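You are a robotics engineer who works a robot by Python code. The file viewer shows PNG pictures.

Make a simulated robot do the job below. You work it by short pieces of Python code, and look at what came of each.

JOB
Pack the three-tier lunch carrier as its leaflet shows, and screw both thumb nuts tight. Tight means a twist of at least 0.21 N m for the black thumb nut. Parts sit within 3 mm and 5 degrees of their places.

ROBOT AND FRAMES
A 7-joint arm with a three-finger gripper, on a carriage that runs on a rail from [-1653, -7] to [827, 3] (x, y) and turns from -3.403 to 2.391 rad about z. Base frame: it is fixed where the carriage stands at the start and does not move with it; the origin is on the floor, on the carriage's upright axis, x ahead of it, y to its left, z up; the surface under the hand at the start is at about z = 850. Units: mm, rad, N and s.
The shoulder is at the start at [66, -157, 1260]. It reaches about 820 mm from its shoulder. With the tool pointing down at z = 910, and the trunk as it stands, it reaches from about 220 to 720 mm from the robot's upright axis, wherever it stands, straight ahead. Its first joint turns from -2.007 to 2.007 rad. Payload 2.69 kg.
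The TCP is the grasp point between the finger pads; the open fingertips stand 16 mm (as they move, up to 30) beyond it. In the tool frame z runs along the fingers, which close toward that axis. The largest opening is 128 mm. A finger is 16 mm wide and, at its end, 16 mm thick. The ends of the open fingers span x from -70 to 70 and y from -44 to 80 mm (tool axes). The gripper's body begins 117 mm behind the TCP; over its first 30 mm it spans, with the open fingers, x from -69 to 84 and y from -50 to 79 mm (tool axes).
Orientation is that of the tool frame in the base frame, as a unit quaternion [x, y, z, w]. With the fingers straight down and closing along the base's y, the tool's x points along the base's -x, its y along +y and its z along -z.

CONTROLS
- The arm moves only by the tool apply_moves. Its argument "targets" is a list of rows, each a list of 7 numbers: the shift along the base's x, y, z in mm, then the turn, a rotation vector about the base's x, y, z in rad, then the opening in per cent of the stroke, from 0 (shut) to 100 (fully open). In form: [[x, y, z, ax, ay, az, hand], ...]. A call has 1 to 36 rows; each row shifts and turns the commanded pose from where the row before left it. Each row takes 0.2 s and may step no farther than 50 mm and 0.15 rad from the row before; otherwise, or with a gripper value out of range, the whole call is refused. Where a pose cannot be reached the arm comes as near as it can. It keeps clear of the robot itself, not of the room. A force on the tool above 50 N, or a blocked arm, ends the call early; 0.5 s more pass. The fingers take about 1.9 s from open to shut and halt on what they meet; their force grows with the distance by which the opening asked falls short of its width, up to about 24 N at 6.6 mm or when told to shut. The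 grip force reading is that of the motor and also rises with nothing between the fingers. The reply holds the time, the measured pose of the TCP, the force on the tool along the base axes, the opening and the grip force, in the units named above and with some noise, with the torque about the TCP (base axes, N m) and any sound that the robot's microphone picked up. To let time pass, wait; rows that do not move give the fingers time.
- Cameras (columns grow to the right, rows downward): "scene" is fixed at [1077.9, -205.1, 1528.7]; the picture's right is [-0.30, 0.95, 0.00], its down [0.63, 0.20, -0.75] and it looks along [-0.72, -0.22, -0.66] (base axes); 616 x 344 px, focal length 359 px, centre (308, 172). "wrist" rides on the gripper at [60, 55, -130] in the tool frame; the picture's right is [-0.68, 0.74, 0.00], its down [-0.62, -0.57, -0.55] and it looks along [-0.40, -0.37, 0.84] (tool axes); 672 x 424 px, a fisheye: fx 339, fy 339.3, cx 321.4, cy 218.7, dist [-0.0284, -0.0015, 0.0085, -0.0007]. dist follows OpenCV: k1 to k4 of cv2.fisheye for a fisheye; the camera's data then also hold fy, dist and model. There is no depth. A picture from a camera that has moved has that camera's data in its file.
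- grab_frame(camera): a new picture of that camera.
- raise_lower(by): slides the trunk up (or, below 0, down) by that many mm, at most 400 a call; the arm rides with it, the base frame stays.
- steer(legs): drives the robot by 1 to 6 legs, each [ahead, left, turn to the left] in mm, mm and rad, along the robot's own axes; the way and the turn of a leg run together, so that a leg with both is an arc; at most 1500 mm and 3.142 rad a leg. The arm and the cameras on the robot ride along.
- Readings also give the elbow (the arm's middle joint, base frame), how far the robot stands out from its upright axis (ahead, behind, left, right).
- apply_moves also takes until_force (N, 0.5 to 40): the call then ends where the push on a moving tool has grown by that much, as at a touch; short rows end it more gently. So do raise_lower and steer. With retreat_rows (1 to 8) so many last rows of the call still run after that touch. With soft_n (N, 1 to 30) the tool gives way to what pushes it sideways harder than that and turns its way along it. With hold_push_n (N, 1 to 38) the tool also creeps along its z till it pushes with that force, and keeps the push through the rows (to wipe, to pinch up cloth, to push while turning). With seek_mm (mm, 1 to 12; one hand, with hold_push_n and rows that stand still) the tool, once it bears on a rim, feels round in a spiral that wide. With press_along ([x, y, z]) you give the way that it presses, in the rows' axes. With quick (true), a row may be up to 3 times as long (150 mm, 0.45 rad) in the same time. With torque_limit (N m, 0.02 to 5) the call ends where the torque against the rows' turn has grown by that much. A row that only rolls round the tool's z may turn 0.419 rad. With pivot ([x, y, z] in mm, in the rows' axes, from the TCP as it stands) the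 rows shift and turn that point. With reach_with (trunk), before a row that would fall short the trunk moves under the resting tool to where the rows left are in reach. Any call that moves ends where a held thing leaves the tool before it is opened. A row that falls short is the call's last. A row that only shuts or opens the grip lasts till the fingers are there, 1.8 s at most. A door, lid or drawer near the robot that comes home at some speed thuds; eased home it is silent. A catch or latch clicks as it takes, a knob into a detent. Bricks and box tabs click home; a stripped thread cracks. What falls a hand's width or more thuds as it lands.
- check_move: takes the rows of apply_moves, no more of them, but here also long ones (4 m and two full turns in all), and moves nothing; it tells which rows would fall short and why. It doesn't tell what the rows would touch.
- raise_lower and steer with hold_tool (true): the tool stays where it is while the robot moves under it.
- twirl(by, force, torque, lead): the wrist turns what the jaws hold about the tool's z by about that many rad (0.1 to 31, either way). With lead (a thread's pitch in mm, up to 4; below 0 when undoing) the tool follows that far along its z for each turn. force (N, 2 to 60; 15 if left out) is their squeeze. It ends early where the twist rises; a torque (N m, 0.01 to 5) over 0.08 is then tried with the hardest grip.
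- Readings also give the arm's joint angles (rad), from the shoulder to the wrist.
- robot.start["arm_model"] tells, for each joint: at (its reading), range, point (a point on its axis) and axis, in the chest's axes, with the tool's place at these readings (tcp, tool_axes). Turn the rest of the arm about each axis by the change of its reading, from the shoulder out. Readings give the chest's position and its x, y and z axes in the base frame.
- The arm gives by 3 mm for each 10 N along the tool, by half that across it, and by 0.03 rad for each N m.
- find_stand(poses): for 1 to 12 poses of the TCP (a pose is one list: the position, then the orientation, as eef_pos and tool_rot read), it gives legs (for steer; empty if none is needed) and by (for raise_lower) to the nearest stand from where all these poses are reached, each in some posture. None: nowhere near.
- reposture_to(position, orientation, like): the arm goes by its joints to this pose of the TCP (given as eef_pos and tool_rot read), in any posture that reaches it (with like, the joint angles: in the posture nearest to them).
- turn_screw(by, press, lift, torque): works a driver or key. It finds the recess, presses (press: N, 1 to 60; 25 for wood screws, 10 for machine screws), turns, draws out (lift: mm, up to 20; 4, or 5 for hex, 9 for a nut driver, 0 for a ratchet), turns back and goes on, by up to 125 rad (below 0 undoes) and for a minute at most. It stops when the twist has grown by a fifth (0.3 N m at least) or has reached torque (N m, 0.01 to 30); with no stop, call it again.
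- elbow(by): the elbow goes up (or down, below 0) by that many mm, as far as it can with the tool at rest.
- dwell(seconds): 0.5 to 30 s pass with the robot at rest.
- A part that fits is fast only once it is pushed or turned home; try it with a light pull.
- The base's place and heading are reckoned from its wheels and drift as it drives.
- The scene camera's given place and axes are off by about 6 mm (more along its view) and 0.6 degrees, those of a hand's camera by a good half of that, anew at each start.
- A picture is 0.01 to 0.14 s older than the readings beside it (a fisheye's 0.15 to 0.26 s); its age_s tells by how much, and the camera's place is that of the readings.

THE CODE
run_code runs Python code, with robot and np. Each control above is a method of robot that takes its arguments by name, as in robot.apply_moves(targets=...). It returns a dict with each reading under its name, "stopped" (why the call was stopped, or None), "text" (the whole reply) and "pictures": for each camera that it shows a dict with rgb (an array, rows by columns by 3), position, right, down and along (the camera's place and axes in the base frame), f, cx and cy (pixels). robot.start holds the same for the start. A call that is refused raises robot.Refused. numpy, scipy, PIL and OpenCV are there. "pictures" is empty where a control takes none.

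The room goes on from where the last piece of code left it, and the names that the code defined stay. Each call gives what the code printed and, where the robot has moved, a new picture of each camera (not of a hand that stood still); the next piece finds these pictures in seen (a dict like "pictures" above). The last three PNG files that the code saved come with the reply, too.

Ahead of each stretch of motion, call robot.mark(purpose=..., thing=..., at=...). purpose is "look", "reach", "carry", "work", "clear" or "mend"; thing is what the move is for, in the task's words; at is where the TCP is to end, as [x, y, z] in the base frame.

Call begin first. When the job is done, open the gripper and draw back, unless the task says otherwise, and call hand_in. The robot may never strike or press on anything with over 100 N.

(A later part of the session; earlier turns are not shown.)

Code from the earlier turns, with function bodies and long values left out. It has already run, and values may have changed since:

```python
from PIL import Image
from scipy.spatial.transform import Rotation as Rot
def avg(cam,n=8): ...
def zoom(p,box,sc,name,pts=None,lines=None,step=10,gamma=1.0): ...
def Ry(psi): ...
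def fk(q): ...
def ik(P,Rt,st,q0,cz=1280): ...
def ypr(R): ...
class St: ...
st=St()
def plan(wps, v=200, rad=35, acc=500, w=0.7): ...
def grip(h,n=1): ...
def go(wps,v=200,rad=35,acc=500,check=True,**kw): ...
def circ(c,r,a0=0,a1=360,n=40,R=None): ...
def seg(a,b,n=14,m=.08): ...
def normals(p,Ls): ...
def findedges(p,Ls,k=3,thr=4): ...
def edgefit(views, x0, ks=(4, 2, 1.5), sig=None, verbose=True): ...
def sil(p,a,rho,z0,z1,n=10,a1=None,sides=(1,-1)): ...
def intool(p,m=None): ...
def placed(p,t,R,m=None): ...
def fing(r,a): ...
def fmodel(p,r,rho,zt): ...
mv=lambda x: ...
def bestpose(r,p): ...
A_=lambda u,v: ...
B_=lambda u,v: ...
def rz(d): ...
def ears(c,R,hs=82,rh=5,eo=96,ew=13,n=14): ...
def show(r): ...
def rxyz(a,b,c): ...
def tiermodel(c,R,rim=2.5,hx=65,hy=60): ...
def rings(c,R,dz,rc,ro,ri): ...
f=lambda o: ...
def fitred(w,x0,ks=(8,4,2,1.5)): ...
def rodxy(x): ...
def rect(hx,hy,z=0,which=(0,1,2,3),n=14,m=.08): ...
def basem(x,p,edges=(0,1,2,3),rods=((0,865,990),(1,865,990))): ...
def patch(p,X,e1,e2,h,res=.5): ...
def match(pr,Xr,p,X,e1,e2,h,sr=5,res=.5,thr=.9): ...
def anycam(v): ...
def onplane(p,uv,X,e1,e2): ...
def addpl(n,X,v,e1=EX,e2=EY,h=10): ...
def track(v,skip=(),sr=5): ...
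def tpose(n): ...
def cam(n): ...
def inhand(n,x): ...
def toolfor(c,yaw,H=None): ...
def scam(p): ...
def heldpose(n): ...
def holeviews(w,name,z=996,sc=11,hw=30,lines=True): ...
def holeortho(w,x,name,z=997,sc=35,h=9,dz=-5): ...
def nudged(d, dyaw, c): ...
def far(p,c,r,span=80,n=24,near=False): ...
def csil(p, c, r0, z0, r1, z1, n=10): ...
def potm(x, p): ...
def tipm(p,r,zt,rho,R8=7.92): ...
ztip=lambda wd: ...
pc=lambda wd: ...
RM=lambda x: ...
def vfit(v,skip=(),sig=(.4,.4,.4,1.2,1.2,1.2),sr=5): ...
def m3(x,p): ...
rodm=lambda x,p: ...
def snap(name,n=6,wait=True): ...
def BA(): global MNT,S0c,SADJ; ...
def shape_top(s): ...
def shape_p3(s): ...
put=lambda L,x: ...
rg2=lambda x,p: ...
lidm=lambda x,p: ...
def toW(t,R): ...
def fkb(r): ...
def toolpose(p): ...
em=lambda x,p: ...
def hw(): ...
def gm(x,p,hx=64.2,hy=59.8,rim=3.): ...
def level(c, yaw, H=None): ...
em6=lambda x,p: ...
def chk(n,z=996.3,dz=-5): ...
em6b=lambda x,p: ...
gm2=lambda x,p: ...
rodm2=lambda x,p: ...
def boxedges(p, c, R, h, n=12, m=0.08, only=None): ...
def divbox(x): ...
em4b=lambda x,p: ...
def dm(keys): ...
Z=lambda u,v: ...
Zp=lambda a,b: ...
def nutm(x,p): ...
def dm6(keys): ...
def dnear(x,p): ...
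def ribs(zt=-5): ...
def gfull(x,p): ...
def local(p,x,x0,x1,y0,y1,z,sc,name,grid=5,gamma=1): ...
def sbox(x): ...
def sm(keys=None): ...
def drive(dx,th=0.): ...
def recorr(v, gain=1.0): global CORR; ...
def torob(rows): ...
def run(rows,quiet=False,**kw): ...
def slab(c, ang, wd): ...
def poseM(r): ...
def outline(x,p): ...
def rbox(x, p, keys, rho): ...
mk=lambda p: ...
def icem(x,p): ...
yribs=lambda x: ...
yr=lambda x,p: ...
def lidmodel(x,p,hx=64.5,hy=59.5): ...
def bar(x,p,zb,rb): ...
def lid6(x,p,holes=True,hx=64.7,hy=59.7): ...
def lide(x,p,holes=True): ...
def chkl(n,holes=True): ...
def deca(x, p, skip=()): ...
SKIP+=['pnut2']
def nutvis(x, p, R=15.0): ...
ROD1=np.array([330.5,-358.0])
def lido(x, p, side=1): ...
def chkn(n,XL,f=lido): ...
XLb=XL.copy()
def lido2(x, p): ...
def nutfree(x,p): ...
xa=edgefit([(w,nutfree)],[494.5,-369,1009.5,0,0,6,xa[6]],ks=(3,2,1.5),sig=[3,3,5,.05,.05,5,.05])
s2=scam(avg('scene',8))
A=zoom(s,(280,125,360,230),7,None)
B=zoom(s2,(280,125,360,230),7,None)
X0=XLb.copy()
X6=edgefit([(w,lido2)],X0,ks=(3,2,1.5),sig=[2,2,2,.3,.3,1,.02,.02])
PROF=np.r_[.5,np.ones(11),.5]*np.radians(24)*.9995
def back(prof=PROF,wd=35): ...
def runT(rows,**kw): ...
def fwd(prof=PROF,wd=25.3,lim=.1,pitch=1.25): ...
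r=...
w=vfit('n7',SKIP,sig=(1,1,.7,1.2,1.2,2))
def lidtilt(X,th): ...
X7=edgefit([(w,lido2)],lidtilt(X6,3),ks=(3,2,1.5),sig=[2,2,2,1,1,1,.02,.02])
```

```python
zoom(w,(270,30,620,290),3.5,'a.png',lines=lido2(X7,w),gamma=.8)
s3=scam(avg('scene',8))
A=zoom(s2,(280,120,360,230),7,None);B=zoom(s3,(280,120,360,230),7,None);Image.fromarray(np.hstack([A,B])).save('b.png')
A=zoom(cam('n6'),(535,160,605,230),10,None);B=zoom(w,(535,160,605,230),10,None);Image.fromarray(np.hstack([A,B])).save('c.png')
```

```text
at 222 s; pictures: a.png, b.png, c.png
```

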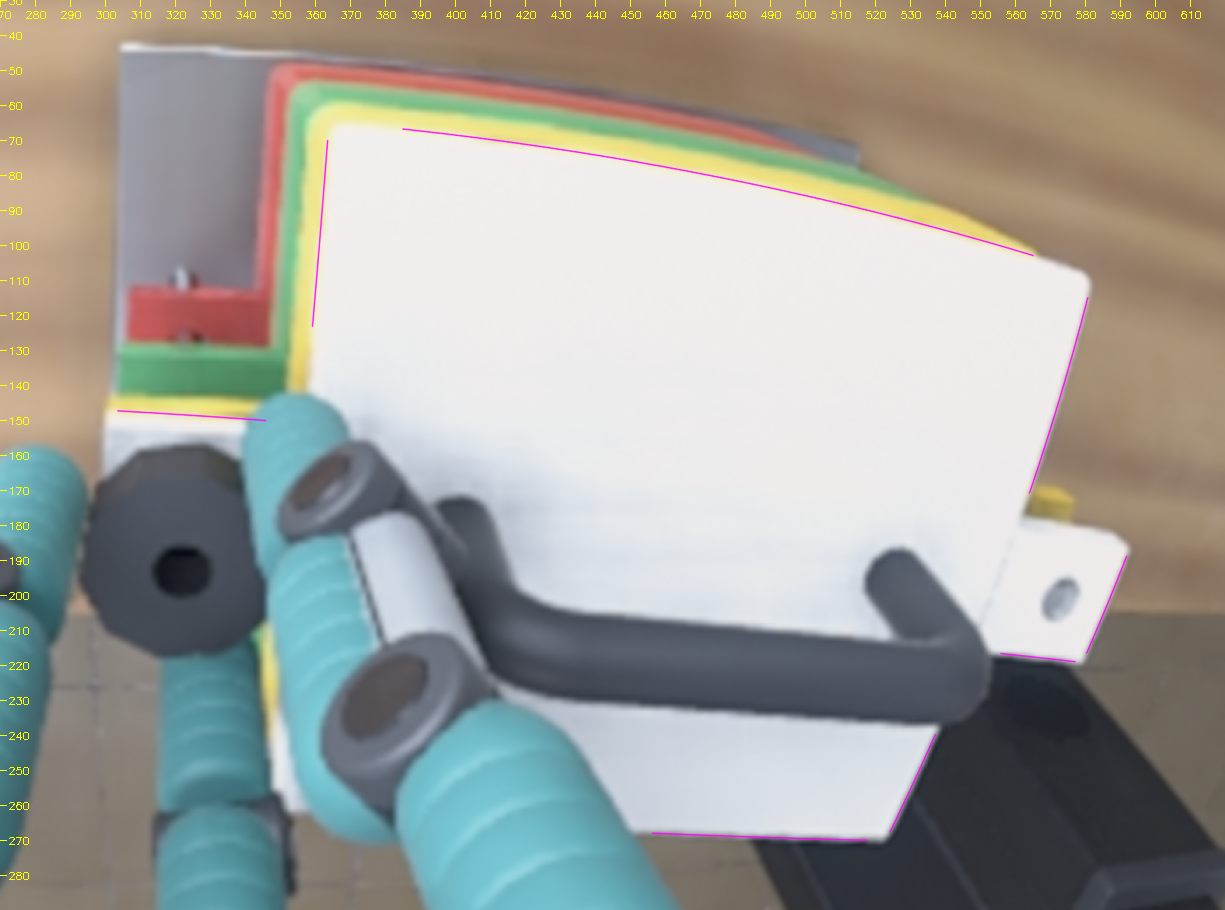

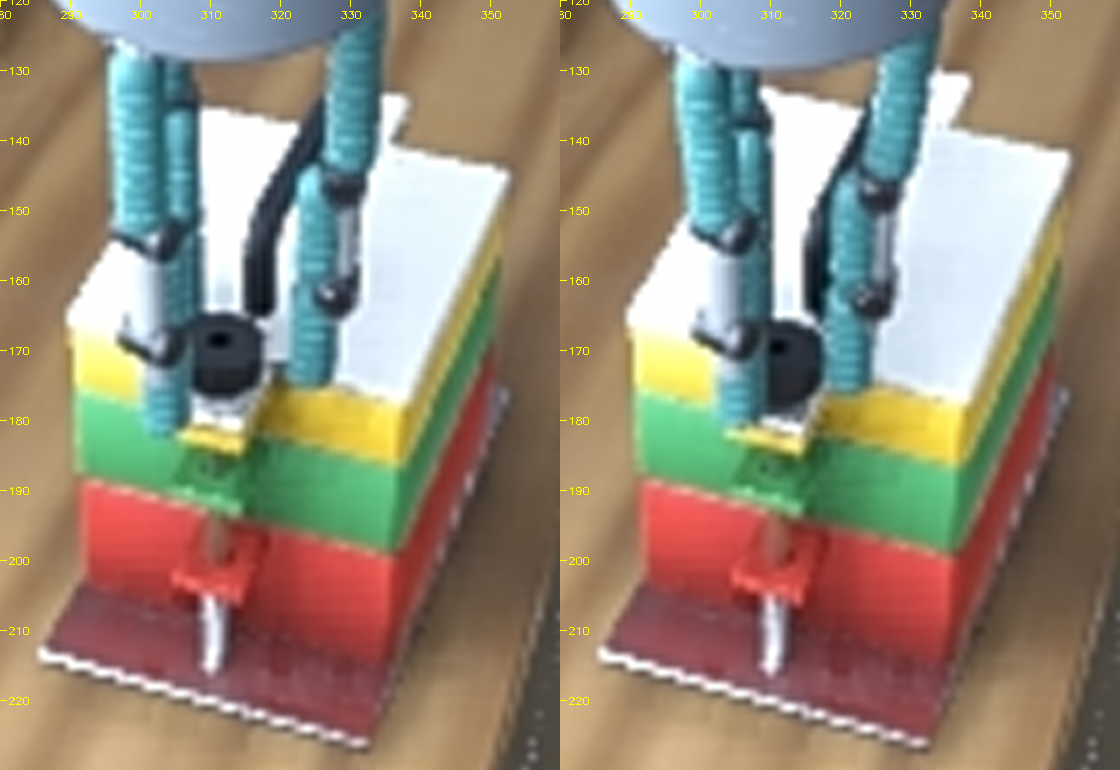

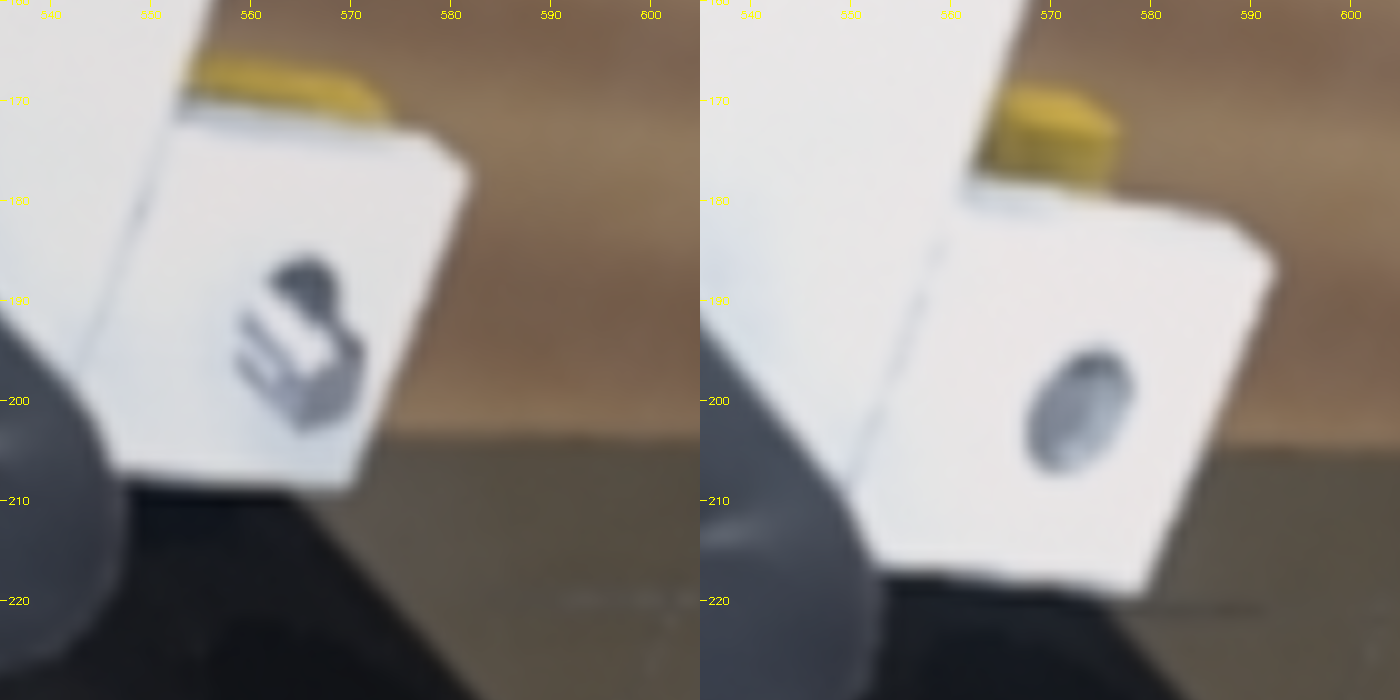

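```python
robot.mark(purpose='mend',thing='black thumb nut',at=[494.5,-368,1024.1])
pr=np.r_[.5,np.ones(9),.5]*np.radians(24)*.9995
r=runT([[0,0,a/2/np.pi*1.25,0,0,a,st.h] for a in pr],torque_limit=.15)
w=snap('n8');w=vfit('n8',SKIP,sig=(1,1,.7,1.2,1.2,2))
s4=scam(avg('scene',8))
A=zoom(s2,(280,120,360,230),7,None);B=zoom(s4,(280,120,360,230),7,None);Image.fromarray(np.hstack([A,B,np.clip(128+2*(B.astype(int)-A),0,255).astype(np.uint8)])).save('b.png')
```

```text
t=224.4 pos [ 494.2 -367.9 1024.2] fk [ 494.1 -368.2 1023.7] cmd [ 495.7 -369.  1024.1] ypr [11.6  -0.36 -0.19] F [0.2, -0.4, 0.0] M [0.02, -0.05, -0.02] w 29.2 ff 10.5 q [0.403, 0.665, 0.661, 1.962, -0.145, 0.595, -1.428] cz 1283.6
t=224.9 pos [ 494.2 -367.9 1024.2] fk [ 494.7 -369.  1024. ] cmd [ 495.7 -369.  1024.1] ypr [11.49 -0.36 -0.19] F [0.2, 0.3, 0.9] M [0.05, 0.03, 0.01] w 29.2 ff 10.4 q [0.403, 0.665, 0.661, 1.96, -0.145, 0.595, -1.426] cz 1283.6
  STOP: None ['mean force: [0.21, -0.37, 0.14]']
n8 tool [ 494.6 -368.5 1023.8] [11.52 -0.38 -0.19]
n8 10 landmarks ['L3', 'L4', 'L5', 'L6', 'L7', 'L8', 'pnut1', 'Ktab', 'Dbd1', 'Dbd2'] dv [ 0.31  0.96  0.98 -0.82  0.45  2.49] rms 0.15
at 225 s; pictures: scene, wrist, b.png
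```

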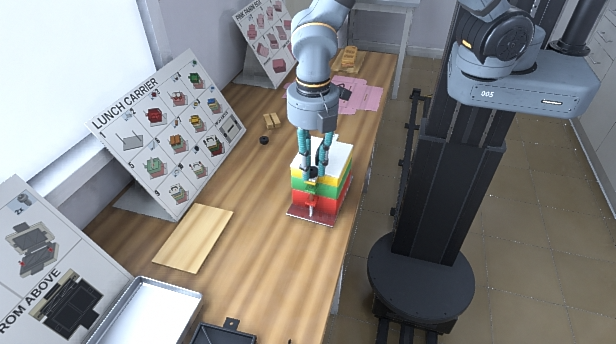

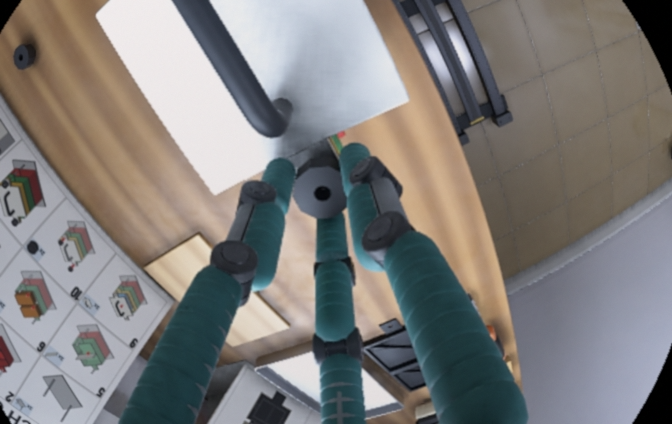

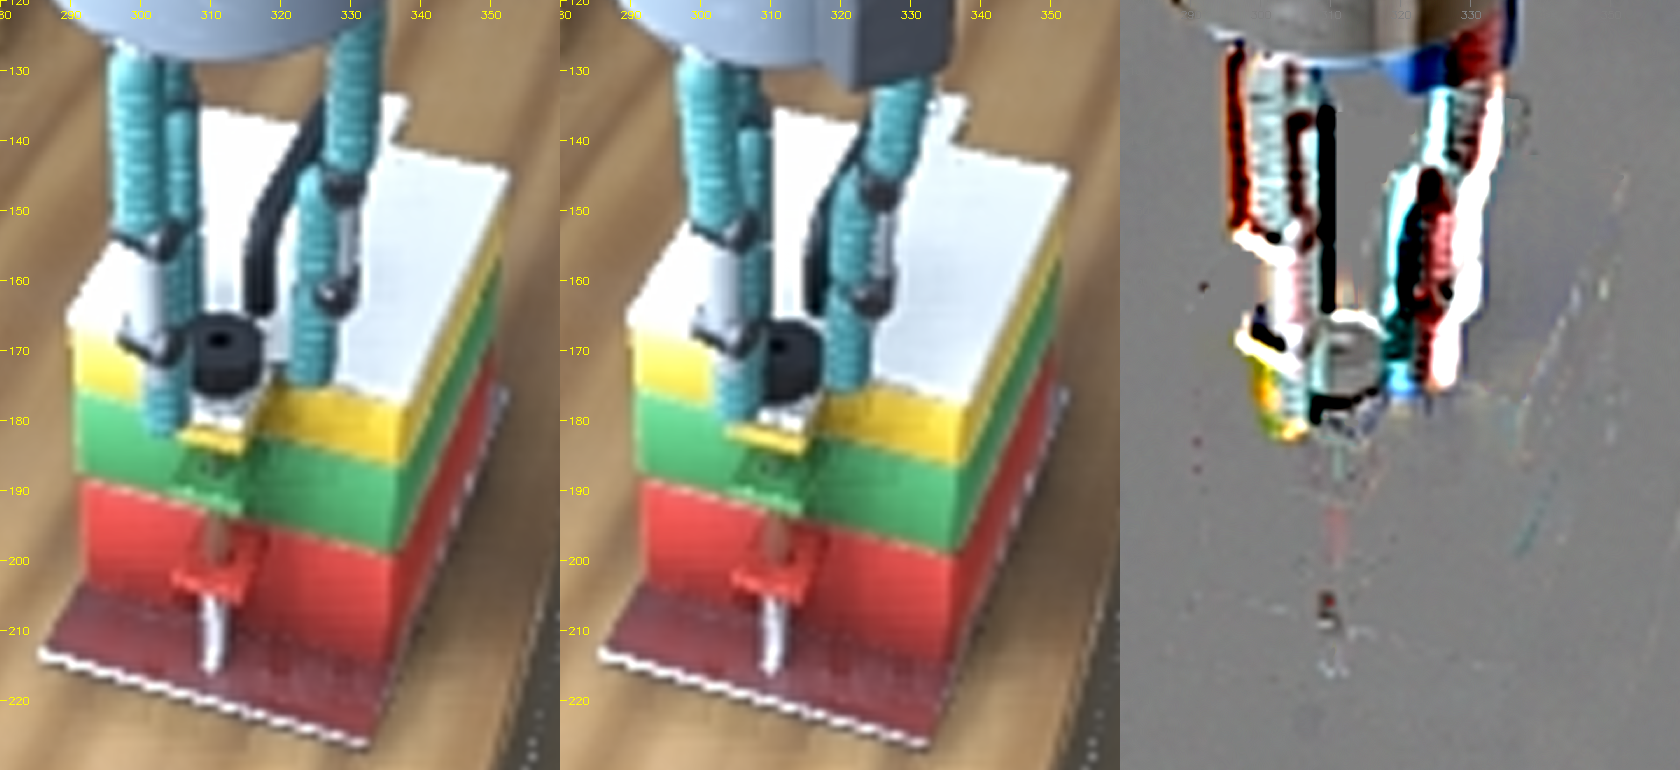

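```python
NUTA_CMD=st.p.copy()
robot.mark(purpose='clear',thing='black thumb nut',at=[495.7,-369,1065])
grip(pc(37))
wps=[((495.7,-369,1092),None,pc(38)),((330,-520,1060),14.9,pc(44)),((236,-599.5,960),14.9,pc(44)),((236,-599.5,912),14.9,pc(44))]
print(np.round(st.p+np.cumsum(np.array(plan(wps,rad=45))[:,:3],0)))
robot.mark(purpose='reach',thing='second black thumb nut',at=[236,-599.5,883.5])
r=go(wps,rad=45)
w=snap('m1');w=vfit('m1',SKIP,sig=(1,1,.7,1.2,1.2,2));print(tpose('m1')[0],ypr(tpose('m1')[1]))
xn1=edgefit([(w,deca)],[235.5,-599.2,866.8,0,0,3,15,3.95],ks=(2,1.5),sig=[5,5,.2,.1,.1,5,1,1])
for psi in (47.6,59.6,71.6,83.6):
    c=robot.check_move(targets=[[0,0,150,0,0,0,30.],[95.,241,0,0,0,float(np.radians(psi-14.9)),30.],[0,0,-36,0,0,0,30.]]+[[0,0,0,0,0,-float(np.radians(36)),30.]]*9)
    print(psi,c['text'][:300])
```

```text
t=225.4 pos [ 494.2 -367.9 1024.2] fk [ 494.3 -369.2 1023.9] cmd [ 495.7 -369.  1024.1] ypr [11.49 -0.36 -0.19] F [0.3, -0.7, 0.5] M [0.0, 0.02, 0.04] w 36.6 ff 0.1 q [0.403, 0.665, 0.661, 1.96, -0.147, 0.595, -1.424] cz 1283.5
  STOP: None ['mean force: [-0.23, -0.3, 0.08]']
[[ 496. -369. 1034.]
 [ 495. -369. 1064.]
 [ 475. -388. 1087.]
 [ 445. -415. 1082.]
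 [ 416. -441. 1077.]
 [ 387. -468. 1071.]
 [ 358. -494. 1065.]
 [ 330. -520. 1053.]
 [ 304. -542. 1033.]
 [ 281. -562. 1008.]
 [ 257. -582.  982.]
 [ 239. -597.  951.]
 [ 236. -600.  922.]
 [ 236. -600.  912.]]
t=228.6 pos [ 233.3 -597.9  911.4] fk [ 233.3 -598.6  910.4] cmd [ 236.  -599.5  912. ] ypr [14.96 -0.36 -0.07] F [0.6, -0.4, -0.5] M [-0.03, 0.02, 0.0] w 42.1 ff 0.0 q [1.115, 0.494, 1.225, 1.227, -0.197, 0.799, -2.084] cz 1283.6
t=229.1 pos [ 233.6 -597.8  911.7] fk [ 233.2 -598.6  910.6] cmd [ 236.  -599.5  912. ] ypr [14.96 -0.37 -0.18] F [0.6, -0.1, 0.4] M [-0.02, 0.01, -0.02] w 42.1 ff 0.1 q [1.114, 0.496, 1.223, 1.23, -0.195, 0.796, -2.082] cz 1283.5
  STOP: None ['mean force: [-0.04, 0.2, 0.15]']
m1 tool [ 233.5 -598.5  910.9] [14.84 -0.41 -0.23]
m1 3 landmarks ['L0', 'L2', 'L15'] dv [ 0.92  0.79  0.44 -0.14  0.01  1.18] rms 0.08
[ 234.38424506 -597.66570396  911.34357076] [14.91 -0.41 -0.24]
fit [ 235.49 -599.03  866.8     0.01   -0.      3.65   15.      4.03] n 89 med 0.1
47.6 every row is in reach
59.6 every row is in reach
71.6 every row is in reach
83.6 every row is in reach
at 229 s; pictures: scene, wrist
```

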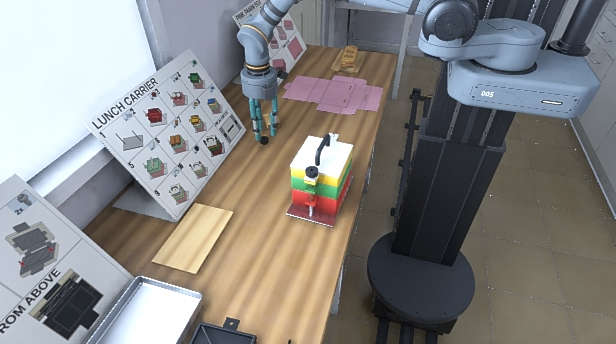

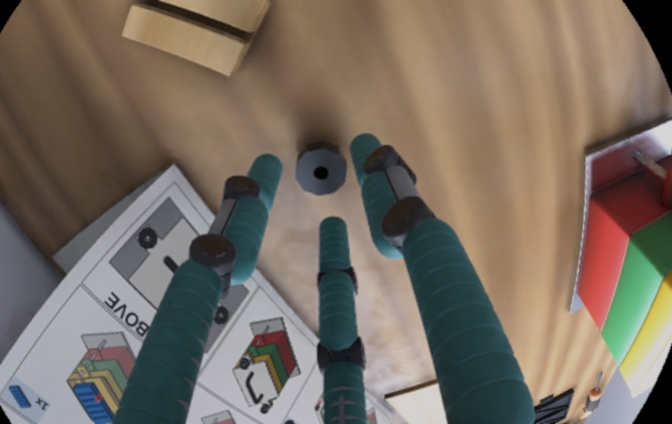

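```python
r=go([((237.3,-600.9,883.7),None,30)],v=80)
r=grip(0)
SKIP+=['pnut1']
assert 27<r['gripper_width']<31
robot.mark(purpose='carry',thing='second black thumb nut',at=[330.5,-358,1028])
wps=[((237.3,-600.9,960),None,None),((285,-470,1075),55,None),((331.8,-359,1105),71.6,None),((331.8,-359,1071),71.6,None)]
print(np.round(st.p+np.cumsum(np.array(plan(wps,rad=45))[:,:3],0)))
r=go(wps,rad=45)
w=snap('m3');w=vfit('m3',SKIP,sig=(1,1,.7,1.2,1.2,2))
print(tpose('m3')[0],ypr(tpose('m3')[1]),heldpose('m3'))
local(w,np.r_[ROD1,996.5,0],-35,35,-30,30,0,14,'a.png',grid=5,gamma=1.5);print(r['text'])
```

```text
t=230.1 pos [ 235.9 -599.2  882.3] fk [ 236.6 -600.4  882.4] cmd [ 237.3 -600.9  883.7] ypr [14.96 -0.36 -0.07] F [-0.7, -0.1, 0.6] M [0.0, -0.05, -0.04] w 38.1 ff 0.1 q [1.127, 0.471, 1.309, 1.166, -0.19, 0.771, -2.066] cz 1283.6
t=230.9 pos [ 236.  -599.3  882.4] fk [ 236.3 -599.5  882. ] cmd [ 237.3 -600.9  883.7] ypr [14.96 -0.36 -0.07] F [0.5, 0.6, 1.0] M [0.0, 0.01, -0.01] w 29.2 ff 24.0 q [1.126, 0.473, 1.309, 1.168, -0.19, 0.771, -2.066] cz 1283.5
  STOP: None ['mean force: [0.09, -0.14, 0.06]']
[[ 237. -601.  893.]
 [ 237. -601.  921.]
 [ 240. -593.  957.]
 [ 248. -572.  985.]
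 [ 257. -548. 1007.]
 [ 266. -523. 1028.]
 [ 274. -499. 1049.]
 [ 285. -471. 1069.]
 [ 298. -439. 1083.]
 [ 312. -406. 1092.]
 [ 326. -372. 1098.]
 [ 332. -359. 1080.]
 [ 332. -359. 1071.]]
t=234.1 pos [ 329.7 -355.9 1070.2] fk [ 330.5 -357.1 1069.9] cmd [ 331.8 -359.  1071. ] ypr [71.76 -0.44  0.18] F [0.3, -0.4, 0.1] M [0.02, -0.02, 0.0] w 29.2 ff 23.7 q [0.801, 0.611, 0.305, 2.405, -0.106, 0.503, -2.808] cz 1283.6
t=234.6 pos [ 329.2 -357.6 1071.1] fk [ 330.5 -358.3 1070.3] cmd [ 331.8 -359.  1071. ] ypr [71.76 -0.44  0.18] F [0.2, 0.9, 0.2] M [-0.03, 0.0, 0.01] w 29.2 ff 23.7 q [0.801, 0.611, 0.305, 2.402, -0.108, 0.504, -2.806] cz 1283.6
  STOP: None ['mean force: [0.19, -0.16, -0.08]']
m3 tool [ 330.5 -358.3 1070.5] [71.68 -0.47  0.16]
m3 3 landmarks ['L4', 'L5', 'Dbd1'] dv [ 0.44  0.91  0.11  0.1  -0.23  1.52] rms 0.25
[ 330.91854502 -357.40923734 1070.57760208] [71.77 -0.48  0.16] [ 330.33405702 -357.45852977 1054.03440566   -0.53479357   -0.1589413   126.55107327]
time_s: 234.1
eef_pos: [329.2, -355.7, 1070.2]
tool_rot: [-0.587, 0.81, -0.001, 0.004]
contact_force: [0.3, -0.4, 0.1]
moment: [0.02, -0.02, 0.0]
gripper_width: 29.2
finger_force: 23.7
joint angles: [0.801, 0.611, 0.305, 2.405, -0.106, 0.503, -2.808]
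elbow: [308.0, -230.5, 1549.8]
joints allow a turn about the tool's z of: [5.934, -0.349]
trunk travel left (down, up): [-901.0, 89.0]
robot x, y, heading: [118.5, -0.7, 0.005]
stands out: [920.0, 1980.0, 233.0, 422.0]
chest position: [117.6, -0.1, 1283.6]
chest axes: [[1.0, 0.0035, -0.0001], [-0.0035, 1.0, 0.0001], [0.0001, -0.0001, 1.0]]
at 235 s; pictures: scene, wrist, a.png
```

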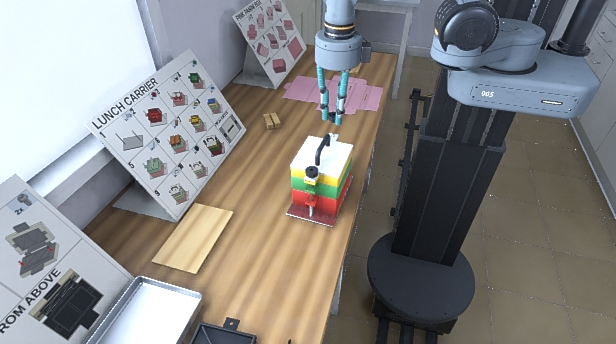

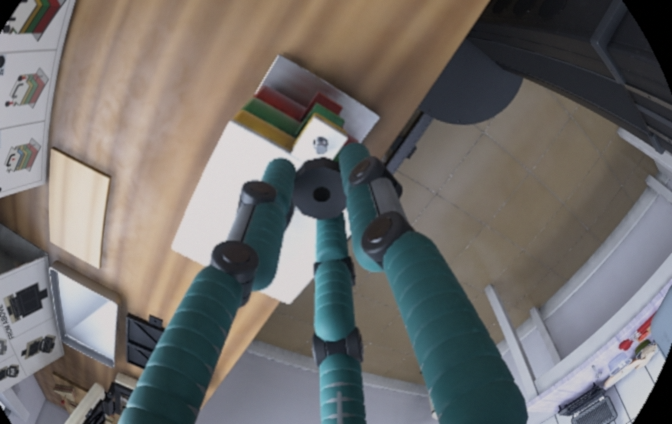

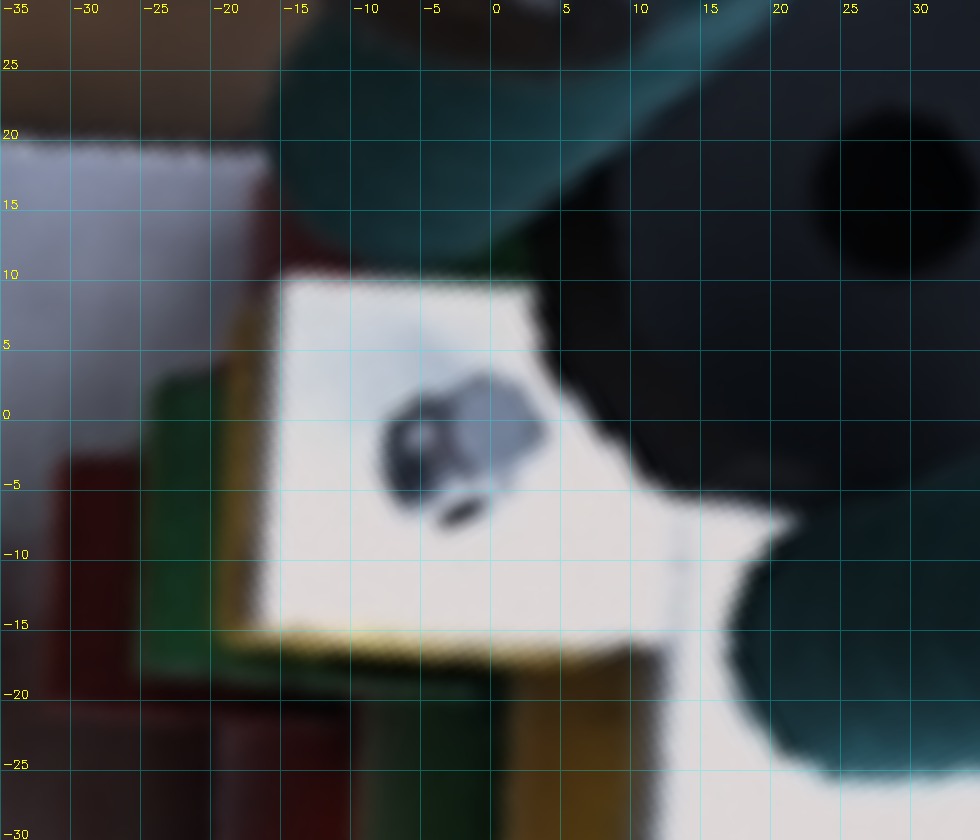

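```python
def mknut(x0,p0):
    L=deca(np.r_[x0[:6],15,3.98],p0);c=np.asarray(p0['position'])-x0[:3];ac=np.degrees(np.arctan2(c[1],c[0]));sel=[]
    for i,l in enumerate(L[:-1]):
        d=l-x0[:3];a=(np.degrees(np.arctan2(d[:,1],d[:,0]))-ac+180)%360-180
        ok=((a>-28)&(a<48))|(a>100)|(a<-125)
        if ok.sum()>=3: sel.append((i,ok,abs(a).mean()<70))
    def f(x,p):
        L=deca(np.r_[x[:6],15,3.98],p)
        return [L[-1]]+[L[i][ok]-(rxyz(*x[3:6])@[0,0,12.1] if near else 0) for i,ok,near in sel]
    return f
h3=heldpose('n3');xa3=edgefit([(cam('n3'),mknut(h3,cam('n3')))],h3,ks=(2,1.5),sig=[1,1,3,.1,.1,5]);print(inhand('n3',xa3)[0])
h=heldpose('m3');h[5]=3.65+71.7-14.9;h[2]+=1
f=mknut(h,w);xb=edgefit([(w,f)],h,ks=(3,2,1.5),sig=[1,1,3,.1,.1,5]);print(inhand('m3',xb)[0])
def lido3(x,p):
    a,b=x[6],x[7]
    L=[seg((-a,-b,0),(a,-b,0),24),seg((-a,-b,-5),(-a,-22,-5)),seg((-95.1,-13,-5),(-95.1,11,-5),10),seg((-95,-13.1,-5),(-72,-13.1,-5),10),seg((a,-b,0),(a,-32,0))]
    return [l@rxyz(*x[3:6]).T+x[:3] for l in L]
XM=edgefit([(w,lido3)],np.r_[412.4,-363.2,988.6,0,0,-3.3,64.6,59.6],ks=(2,1.5),sig=[1,1,2,.1,.1,1,.02,.02])
zoom(w,(160,90,380,300),5,'a.png',lines=lido3(XM,w)+f(xb,w)+[circ(np.array([330.9,-358.2,996.5]),3.2)],gamma=.7);
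```

```text
fit [ 493.25 -367.3  1053.38   -0.15    0.05    6.48] n 66 med 0.2
[-0.05510906  0.36999692 17.1339558 ]
fit [ 330.98 -357.58 1053.69   -0.53   -0.2    61.62] n 65 med 0.13
[ 0.23193525  0.00674714 16.89115561]
fit [ 413.48 -364.68  987.1    -0.02   -0.02   -3.34   64.     59.6 ] n 80 med 0.09
at 235 s; pictures: a.png
```

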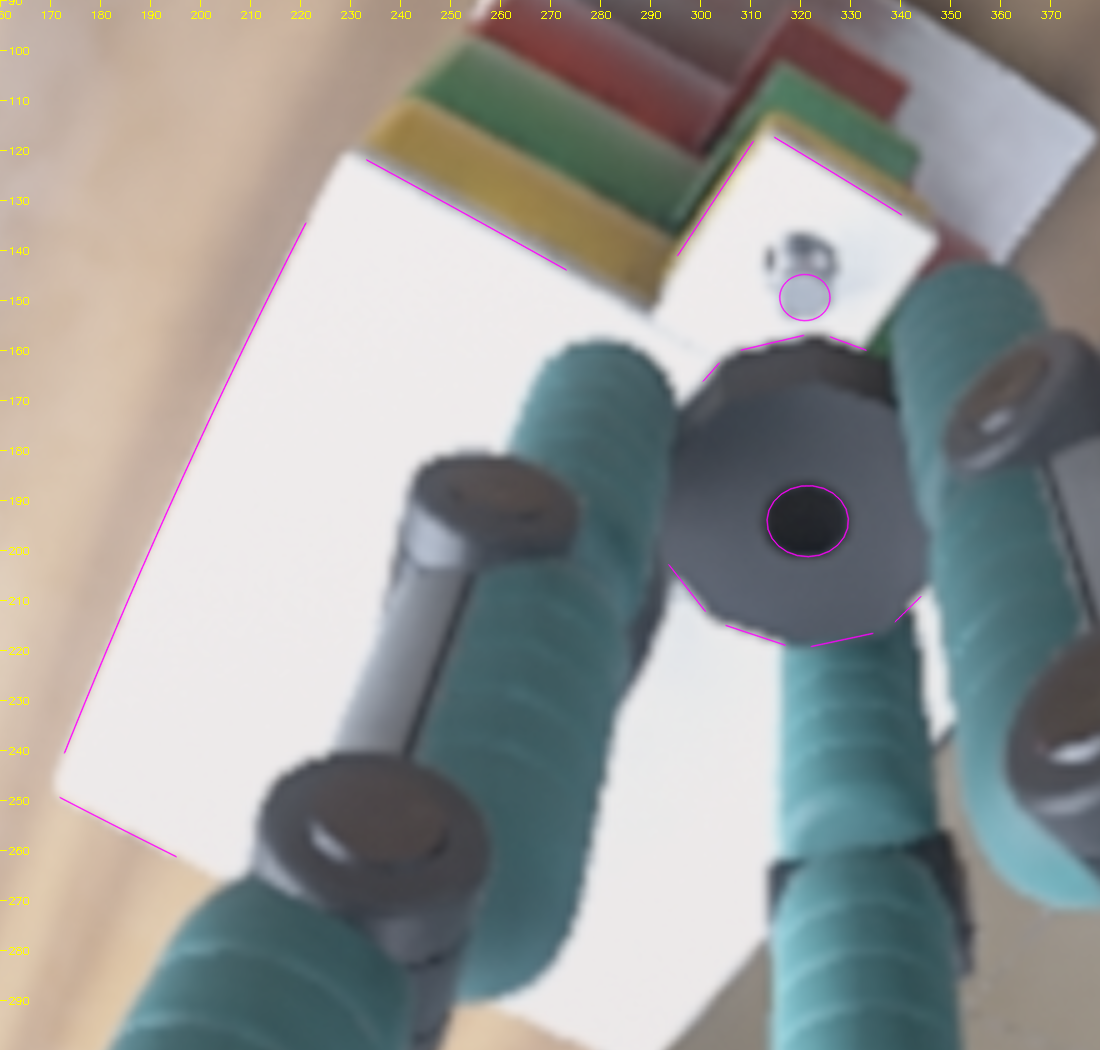

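```python
HELD=inhand('m3',xb)
r=go([((331.85,-359.35,1033),None,None)],v=80)
def chkm(n):
    w=snap(n);w=vfit(n,SKIP,sig=(1,1,.7,1.2,1.2,2));h=heldpose(n)
    xh=edgefit([(w,mknut(h,w))],h,ks=(2,1.5),sig=[1,1,.1,.1,.1,5])
    f=lambda x,p:[lido3(x,p)[i] for i in(0,1,2,4)]
    X=edgefit([(w,f)],XM,ks=(3,2,1.5),sig=[2,2,.3,.05,.05,1,.002,.002]);d=X[:3]+rxyz(*X[3:6])@[-82,0,0]-XM[:3]-rxyz(*XM[3:6])@[-82,0,0]
    print('lid shift',np.round(d,2),'nut rel',np.round(xh[:3]-d-[330.9,-358.2,996.5],2))
    zoom(w,(120,90,380,340),4,'a.png',lines=f(X,w),gamma=.7)
    return w,xh
w,xh=chkm('m4')
```

```text
t=235.9 pos [ 330.3 -356.4 1031.7] fk [ 330.4 -357.9 1031.7] cmd [ 331.9 -359.3 1033. ] ypr [71.76 -0.44  0.18] F [0.2, -0.1, 0.1] M [0.0, -0.03, 0.0] w 29.2 ff 24.0 q [0.731, 0.714, 0.456, 2.402, -0.056, 0.332, -2.806] cz 1283.2
t=236.4 pos [ 330.6 -356.6 1031.8] fk [ 329.9 -358.3 1031.7] cmd [ 331.9 -359.3 1033. ] ypr [71.76 -0.44  0.18] F [-0.7, 0.4, 0.4] M [-0.01, 0.01, -0.04] w 29.2 ff 24.2 q [0.733, 0.714, 0.456, 2.402, -0.054, 0.332, -2.806] cz 1283.2
  STOP: None ['mean force: [0.28, -0.29, -0.04]']
m4 tool [ 330.5 -358.  1031.5] [71.67 -0.42  0.17]
no landmarks
fit [ 330.48 -358.25 1014.69   -0.47   -0.21   61.07] n 63 med 0.11
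fit [ 413.97 -364.99  985.54   -0.01   -0.02   -3.61   64.     59.6 ] n 68 med 0.1
lid shift [ 0.51  0.07 -1.56] nut rel [-0.93 -0.12 19.75]
at 236 s; pictures: scene, wrist, a.png
```

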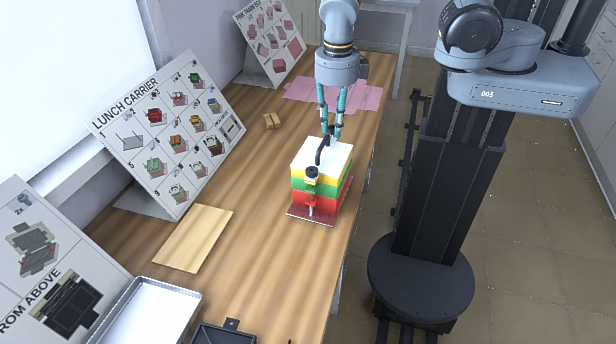

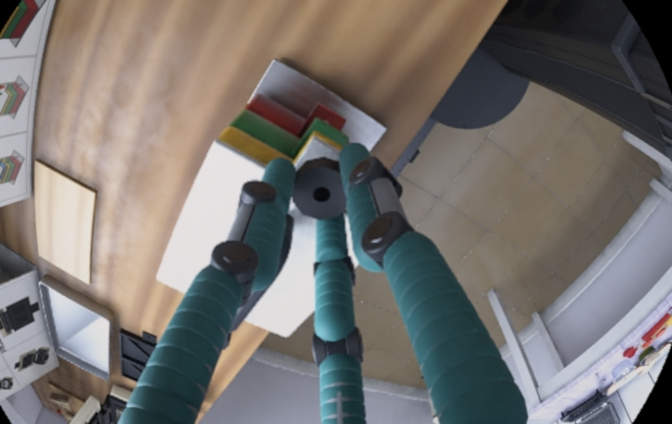

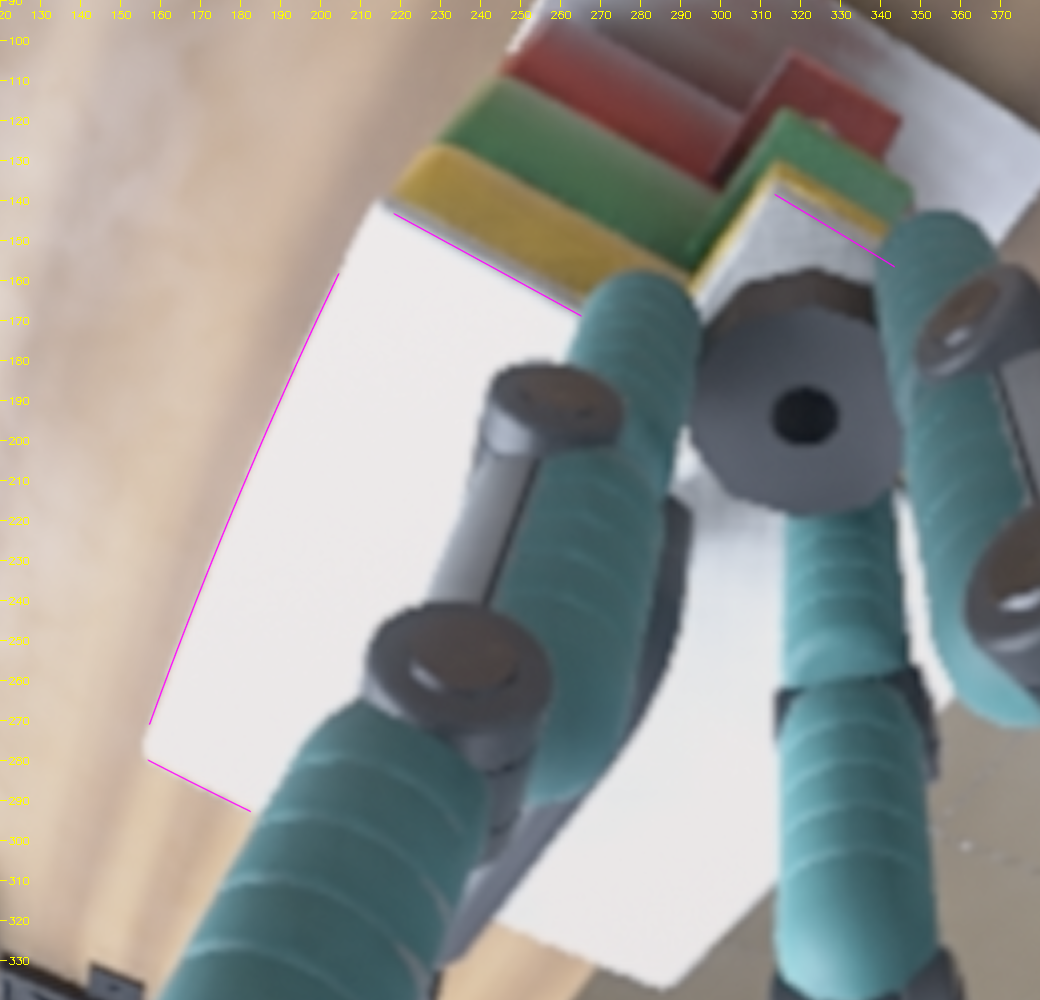

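```python
def lido4(x,p):
    a,b=x[6],x[7]
    L=[seg((-a,-b,0),(a,-b,0),24),seg((-a,-b,0),(-a,-32,0)),seg((a,-b,0),(a,-35,0)),seg((a,25,0),(a,b,0)),seg((a,b,0),(20,b,0))]
    return [l@rxyz(*x[3:6]).T+x[:3] for l in L]
XM=edgefit([(cam('m3'),lido4)],np.r_[412.6,-363.5,988.6,0,0,-3.3,64.4,59.6],ks=(3,2,1.5),sig=[1,1,.2,.1,.1,1,.5,.5])
def chkm(n,new=True):
    if new: snap(n)
    w=cam(n);h=heldpose(n)
    xh=edgefit([(w,mknut(h,w))],h,ks=(2,1.5),sig=[1,1,.1,.1,.1,5])
    X=edgefit([(w,lido4)],XM,ks=(3,2,1.5),sig=[2,2,1,.05,.05,1,.002,.002]);d=X[:3]+rxyz(*X[3:6])@[-82,0,0]-XM[:3]-rxyz(*XM[3:6])@[-82,0,0]
    print('lid shift',np.round(d,2),'nut rel',np.round(xh[:3]-d-[330.9,-358.2,996.5],2))
    zoom(w,(120,90,380,350),4,'a.png',lines=lido4(X,w),gamma=.7)
    return w,xh
w,xh=chkm('m4',False)
```

```text
fit [ 411.42 -364.26  988.59   -0.06   -0.01   -3.4    64.49   59.78] n 88 med 0.1
fit [ 330.48 -358.25 1014.69   -0.47   -0.21   61.07] n 63 med 0.11
fit [ 410.8  -364.39  987.69   -0.06   -0.     -3.55   64.49   59.78] n 88 med 0.09
lid shift [-0.61  0.07 -0.89] nut rel [ 0.19 -0.12 19.08]
at 236 s; pictures: a.png
```

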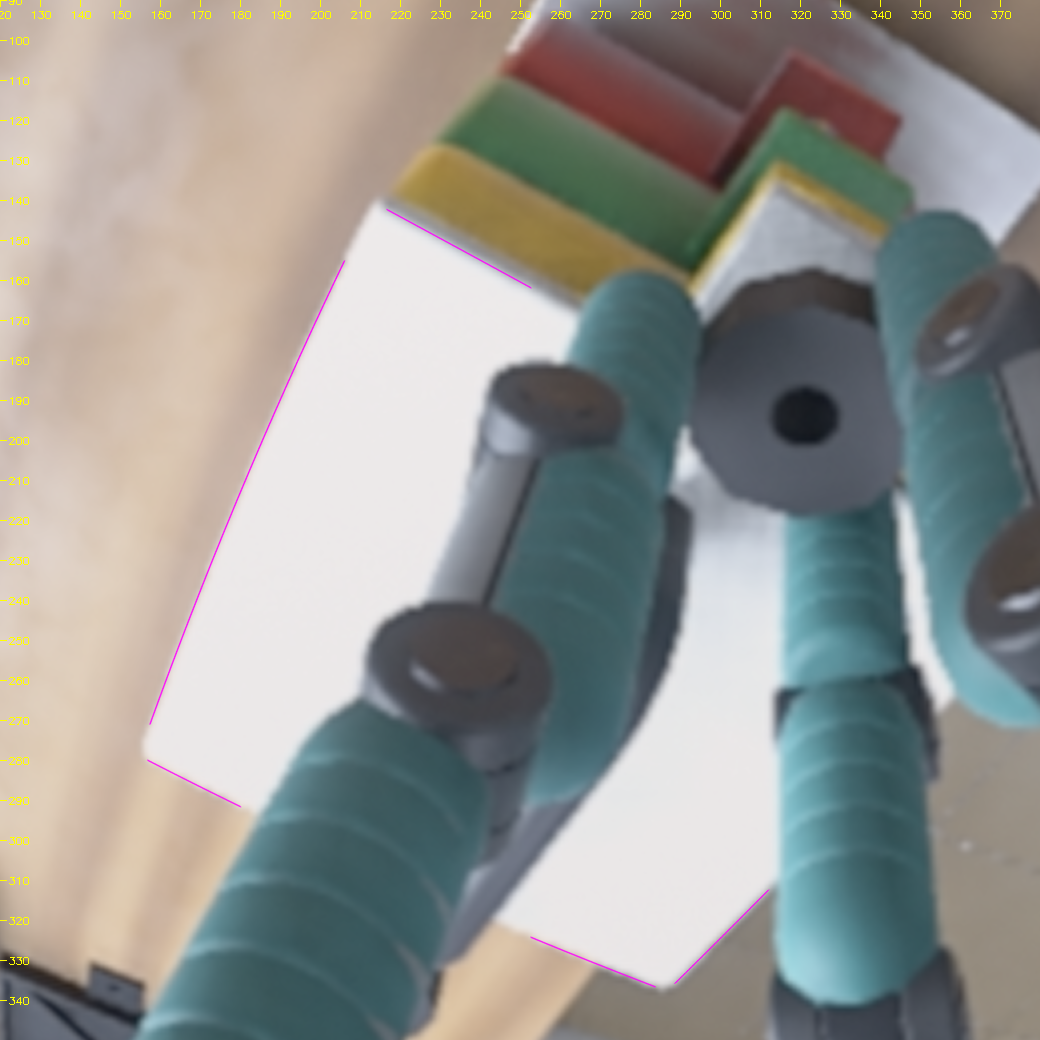

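```python
rows=[[0,.15,-1.2,0,0,0,0.]]+[[0,0,-1.2,0,0,0,0.]]*7
r=run(rows,until_force=3)
w,xh=chkm('m5')
```

```text
t=238.0 pos [ 330.7 -358.1 1027.2] fk [ 330.5 -358.6 1027.2] cmd [ 331.9 -359.2 1027.2] ypr [71.76 -0.44  0.18] F [0.4, -0.6, 0.3] M [0.04, 0.03, 0.0] w 29.2 ff 23.8 q [0.73, 0.716, 0.473, 2.403, -0.049, 0.309, -2.801] cz 1283.2
  STOP: stopped in row 6: the force on the tool changed by as much as was asked; the commanded pose now lies on the row's line, as far along as the tool got ["stopped in row 6: the force on the tool changed by as much as was asked; the commanded pose now lies on the row's line, as far along as the tool got"]
t=238.5 pos [ 330.7 -358.1 1027.2] fk [ 330.3 -358.1 1027.2] cmd [ 331.9 -359.2 1027.2] ypr [71.76 -0.37  0.27] F [0.0, 0.3, 0.7] M [0.0, 0.0, -0.03] w 29.2 ff 23.7 q [0.73, 0.716, 0.473, 2.403, -0.051, 0.311, -2.801] cz 1283.2
  STOP: None ['mean force: [-0.01, -0.2, 0.15]']
m5 tool [ 330.6 -358.3 1027.2] [71.74 -0.38  0.24]
fit [ 330.61 -358.57 1010.31   -0.4    -0.24   61.52] n 65 med 0.11
fit [ 410.72 -364.74  987.94   -0.04    0.01   -3.4    64.49   59.78] n 88 med 0.1
lid shift [-0.7  -0.49 -0.63] nut rel [ 0.41  0.12 14.43]
at 239 s; pictures: scene, wrist, a.png
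```

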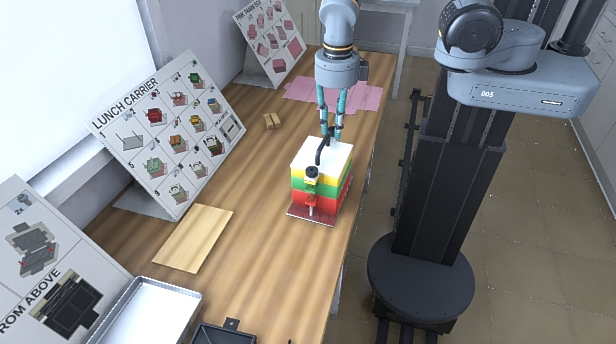

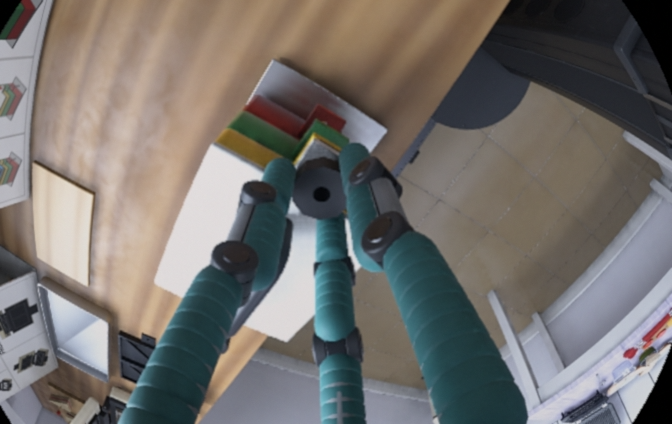

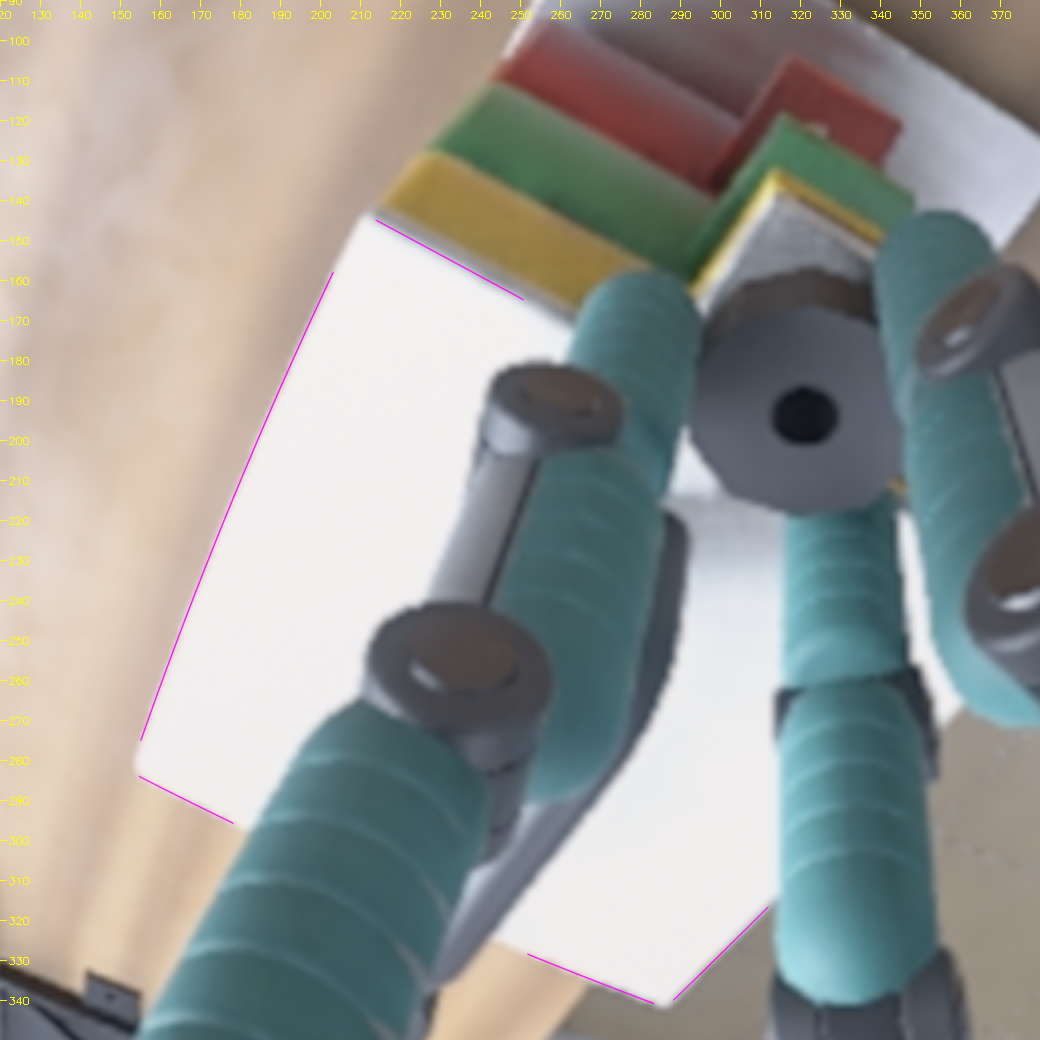

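```python
robot.mark(purpose='work',thing='second black thumb nut',at=[330.8,-358.2,1022.3])
PROF2=np.r_[.75,np.ones(12),.75]*np.radians(24)*.9995
rows=[[0,0,-a/2/np.pi*1.25-(.5 if i==0 else 0),0,0,-a,0.] for i,a in enumerate(PROF2)]
print(robot.check_move(targets=torob(rows))['text'])
r=runT(rows,torque_limit=.1)
w=snap('m6');w=vfit('m6',SKIP,sig=(1,1,.7,1.2,1.2,2));h=heldpose('m6')
xh=edgefit([(w,mknut(h,w))],h,ks=(2,1.5),sig=[1,1,3,.1,.1,5]);print(inhand('m6',xh)[0],HELD[0],h)
```

```text
every row is in reach
t=241.8 pos [ 330.6 -358.1 1027.1] fk [ 330.5 -358.2 1025.8] cmd [ 331.9 -359.2 1025.6] ypr [107.72  -0.09   0.51] F [-0.1, -0.2, -0.2] M [-0.03, -0.02, 0.03] w 29.2 ff 23.6 q [0.157, 1.428, 0.625, 2.03, -0.141, 0.574, 2.669] cz 1283.1
t=242.3 pos [ 330.6 -358.1 1027.1] fk [ 330.4 -358.6 1025.9] cmd [ 331.9 -359.2 1025.6] ypr [107.72  -0.09   0.51] F [-0.2, 0.0, -0.1] M [0.01, 0.0, -0.01] w 29.2 ff 23.7 q [0.157, 1.428, 0.625, 2.03, -0.141, 0.572, 2.667] cz 1283.2
  STOP: None ['mean force: [0.43, -0.45, -0.16]']
m6 tool [ 330.7 -358.2 1026.5] [107.83  -0.13   0.43]
m6 2 landmarks ['P5', 'P7'] dv [ 0.21  0.05 -0.26 -0.09 -0.38 -0.  ] rms 0.15
fit [ 331.01 -358.5  1009.62   -0.39   -0.24   96.91] n 62 med 0.1
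[ 0.43119375  0.08490575 16.64130577] [ 0.23193525  0.00674714 16.89115561] [ 331.02088426 -358.28331522 1009.3710087    -0.3857633    -0.22831246   97.67750239]
at 242 s; pictures: scene, wrist
```

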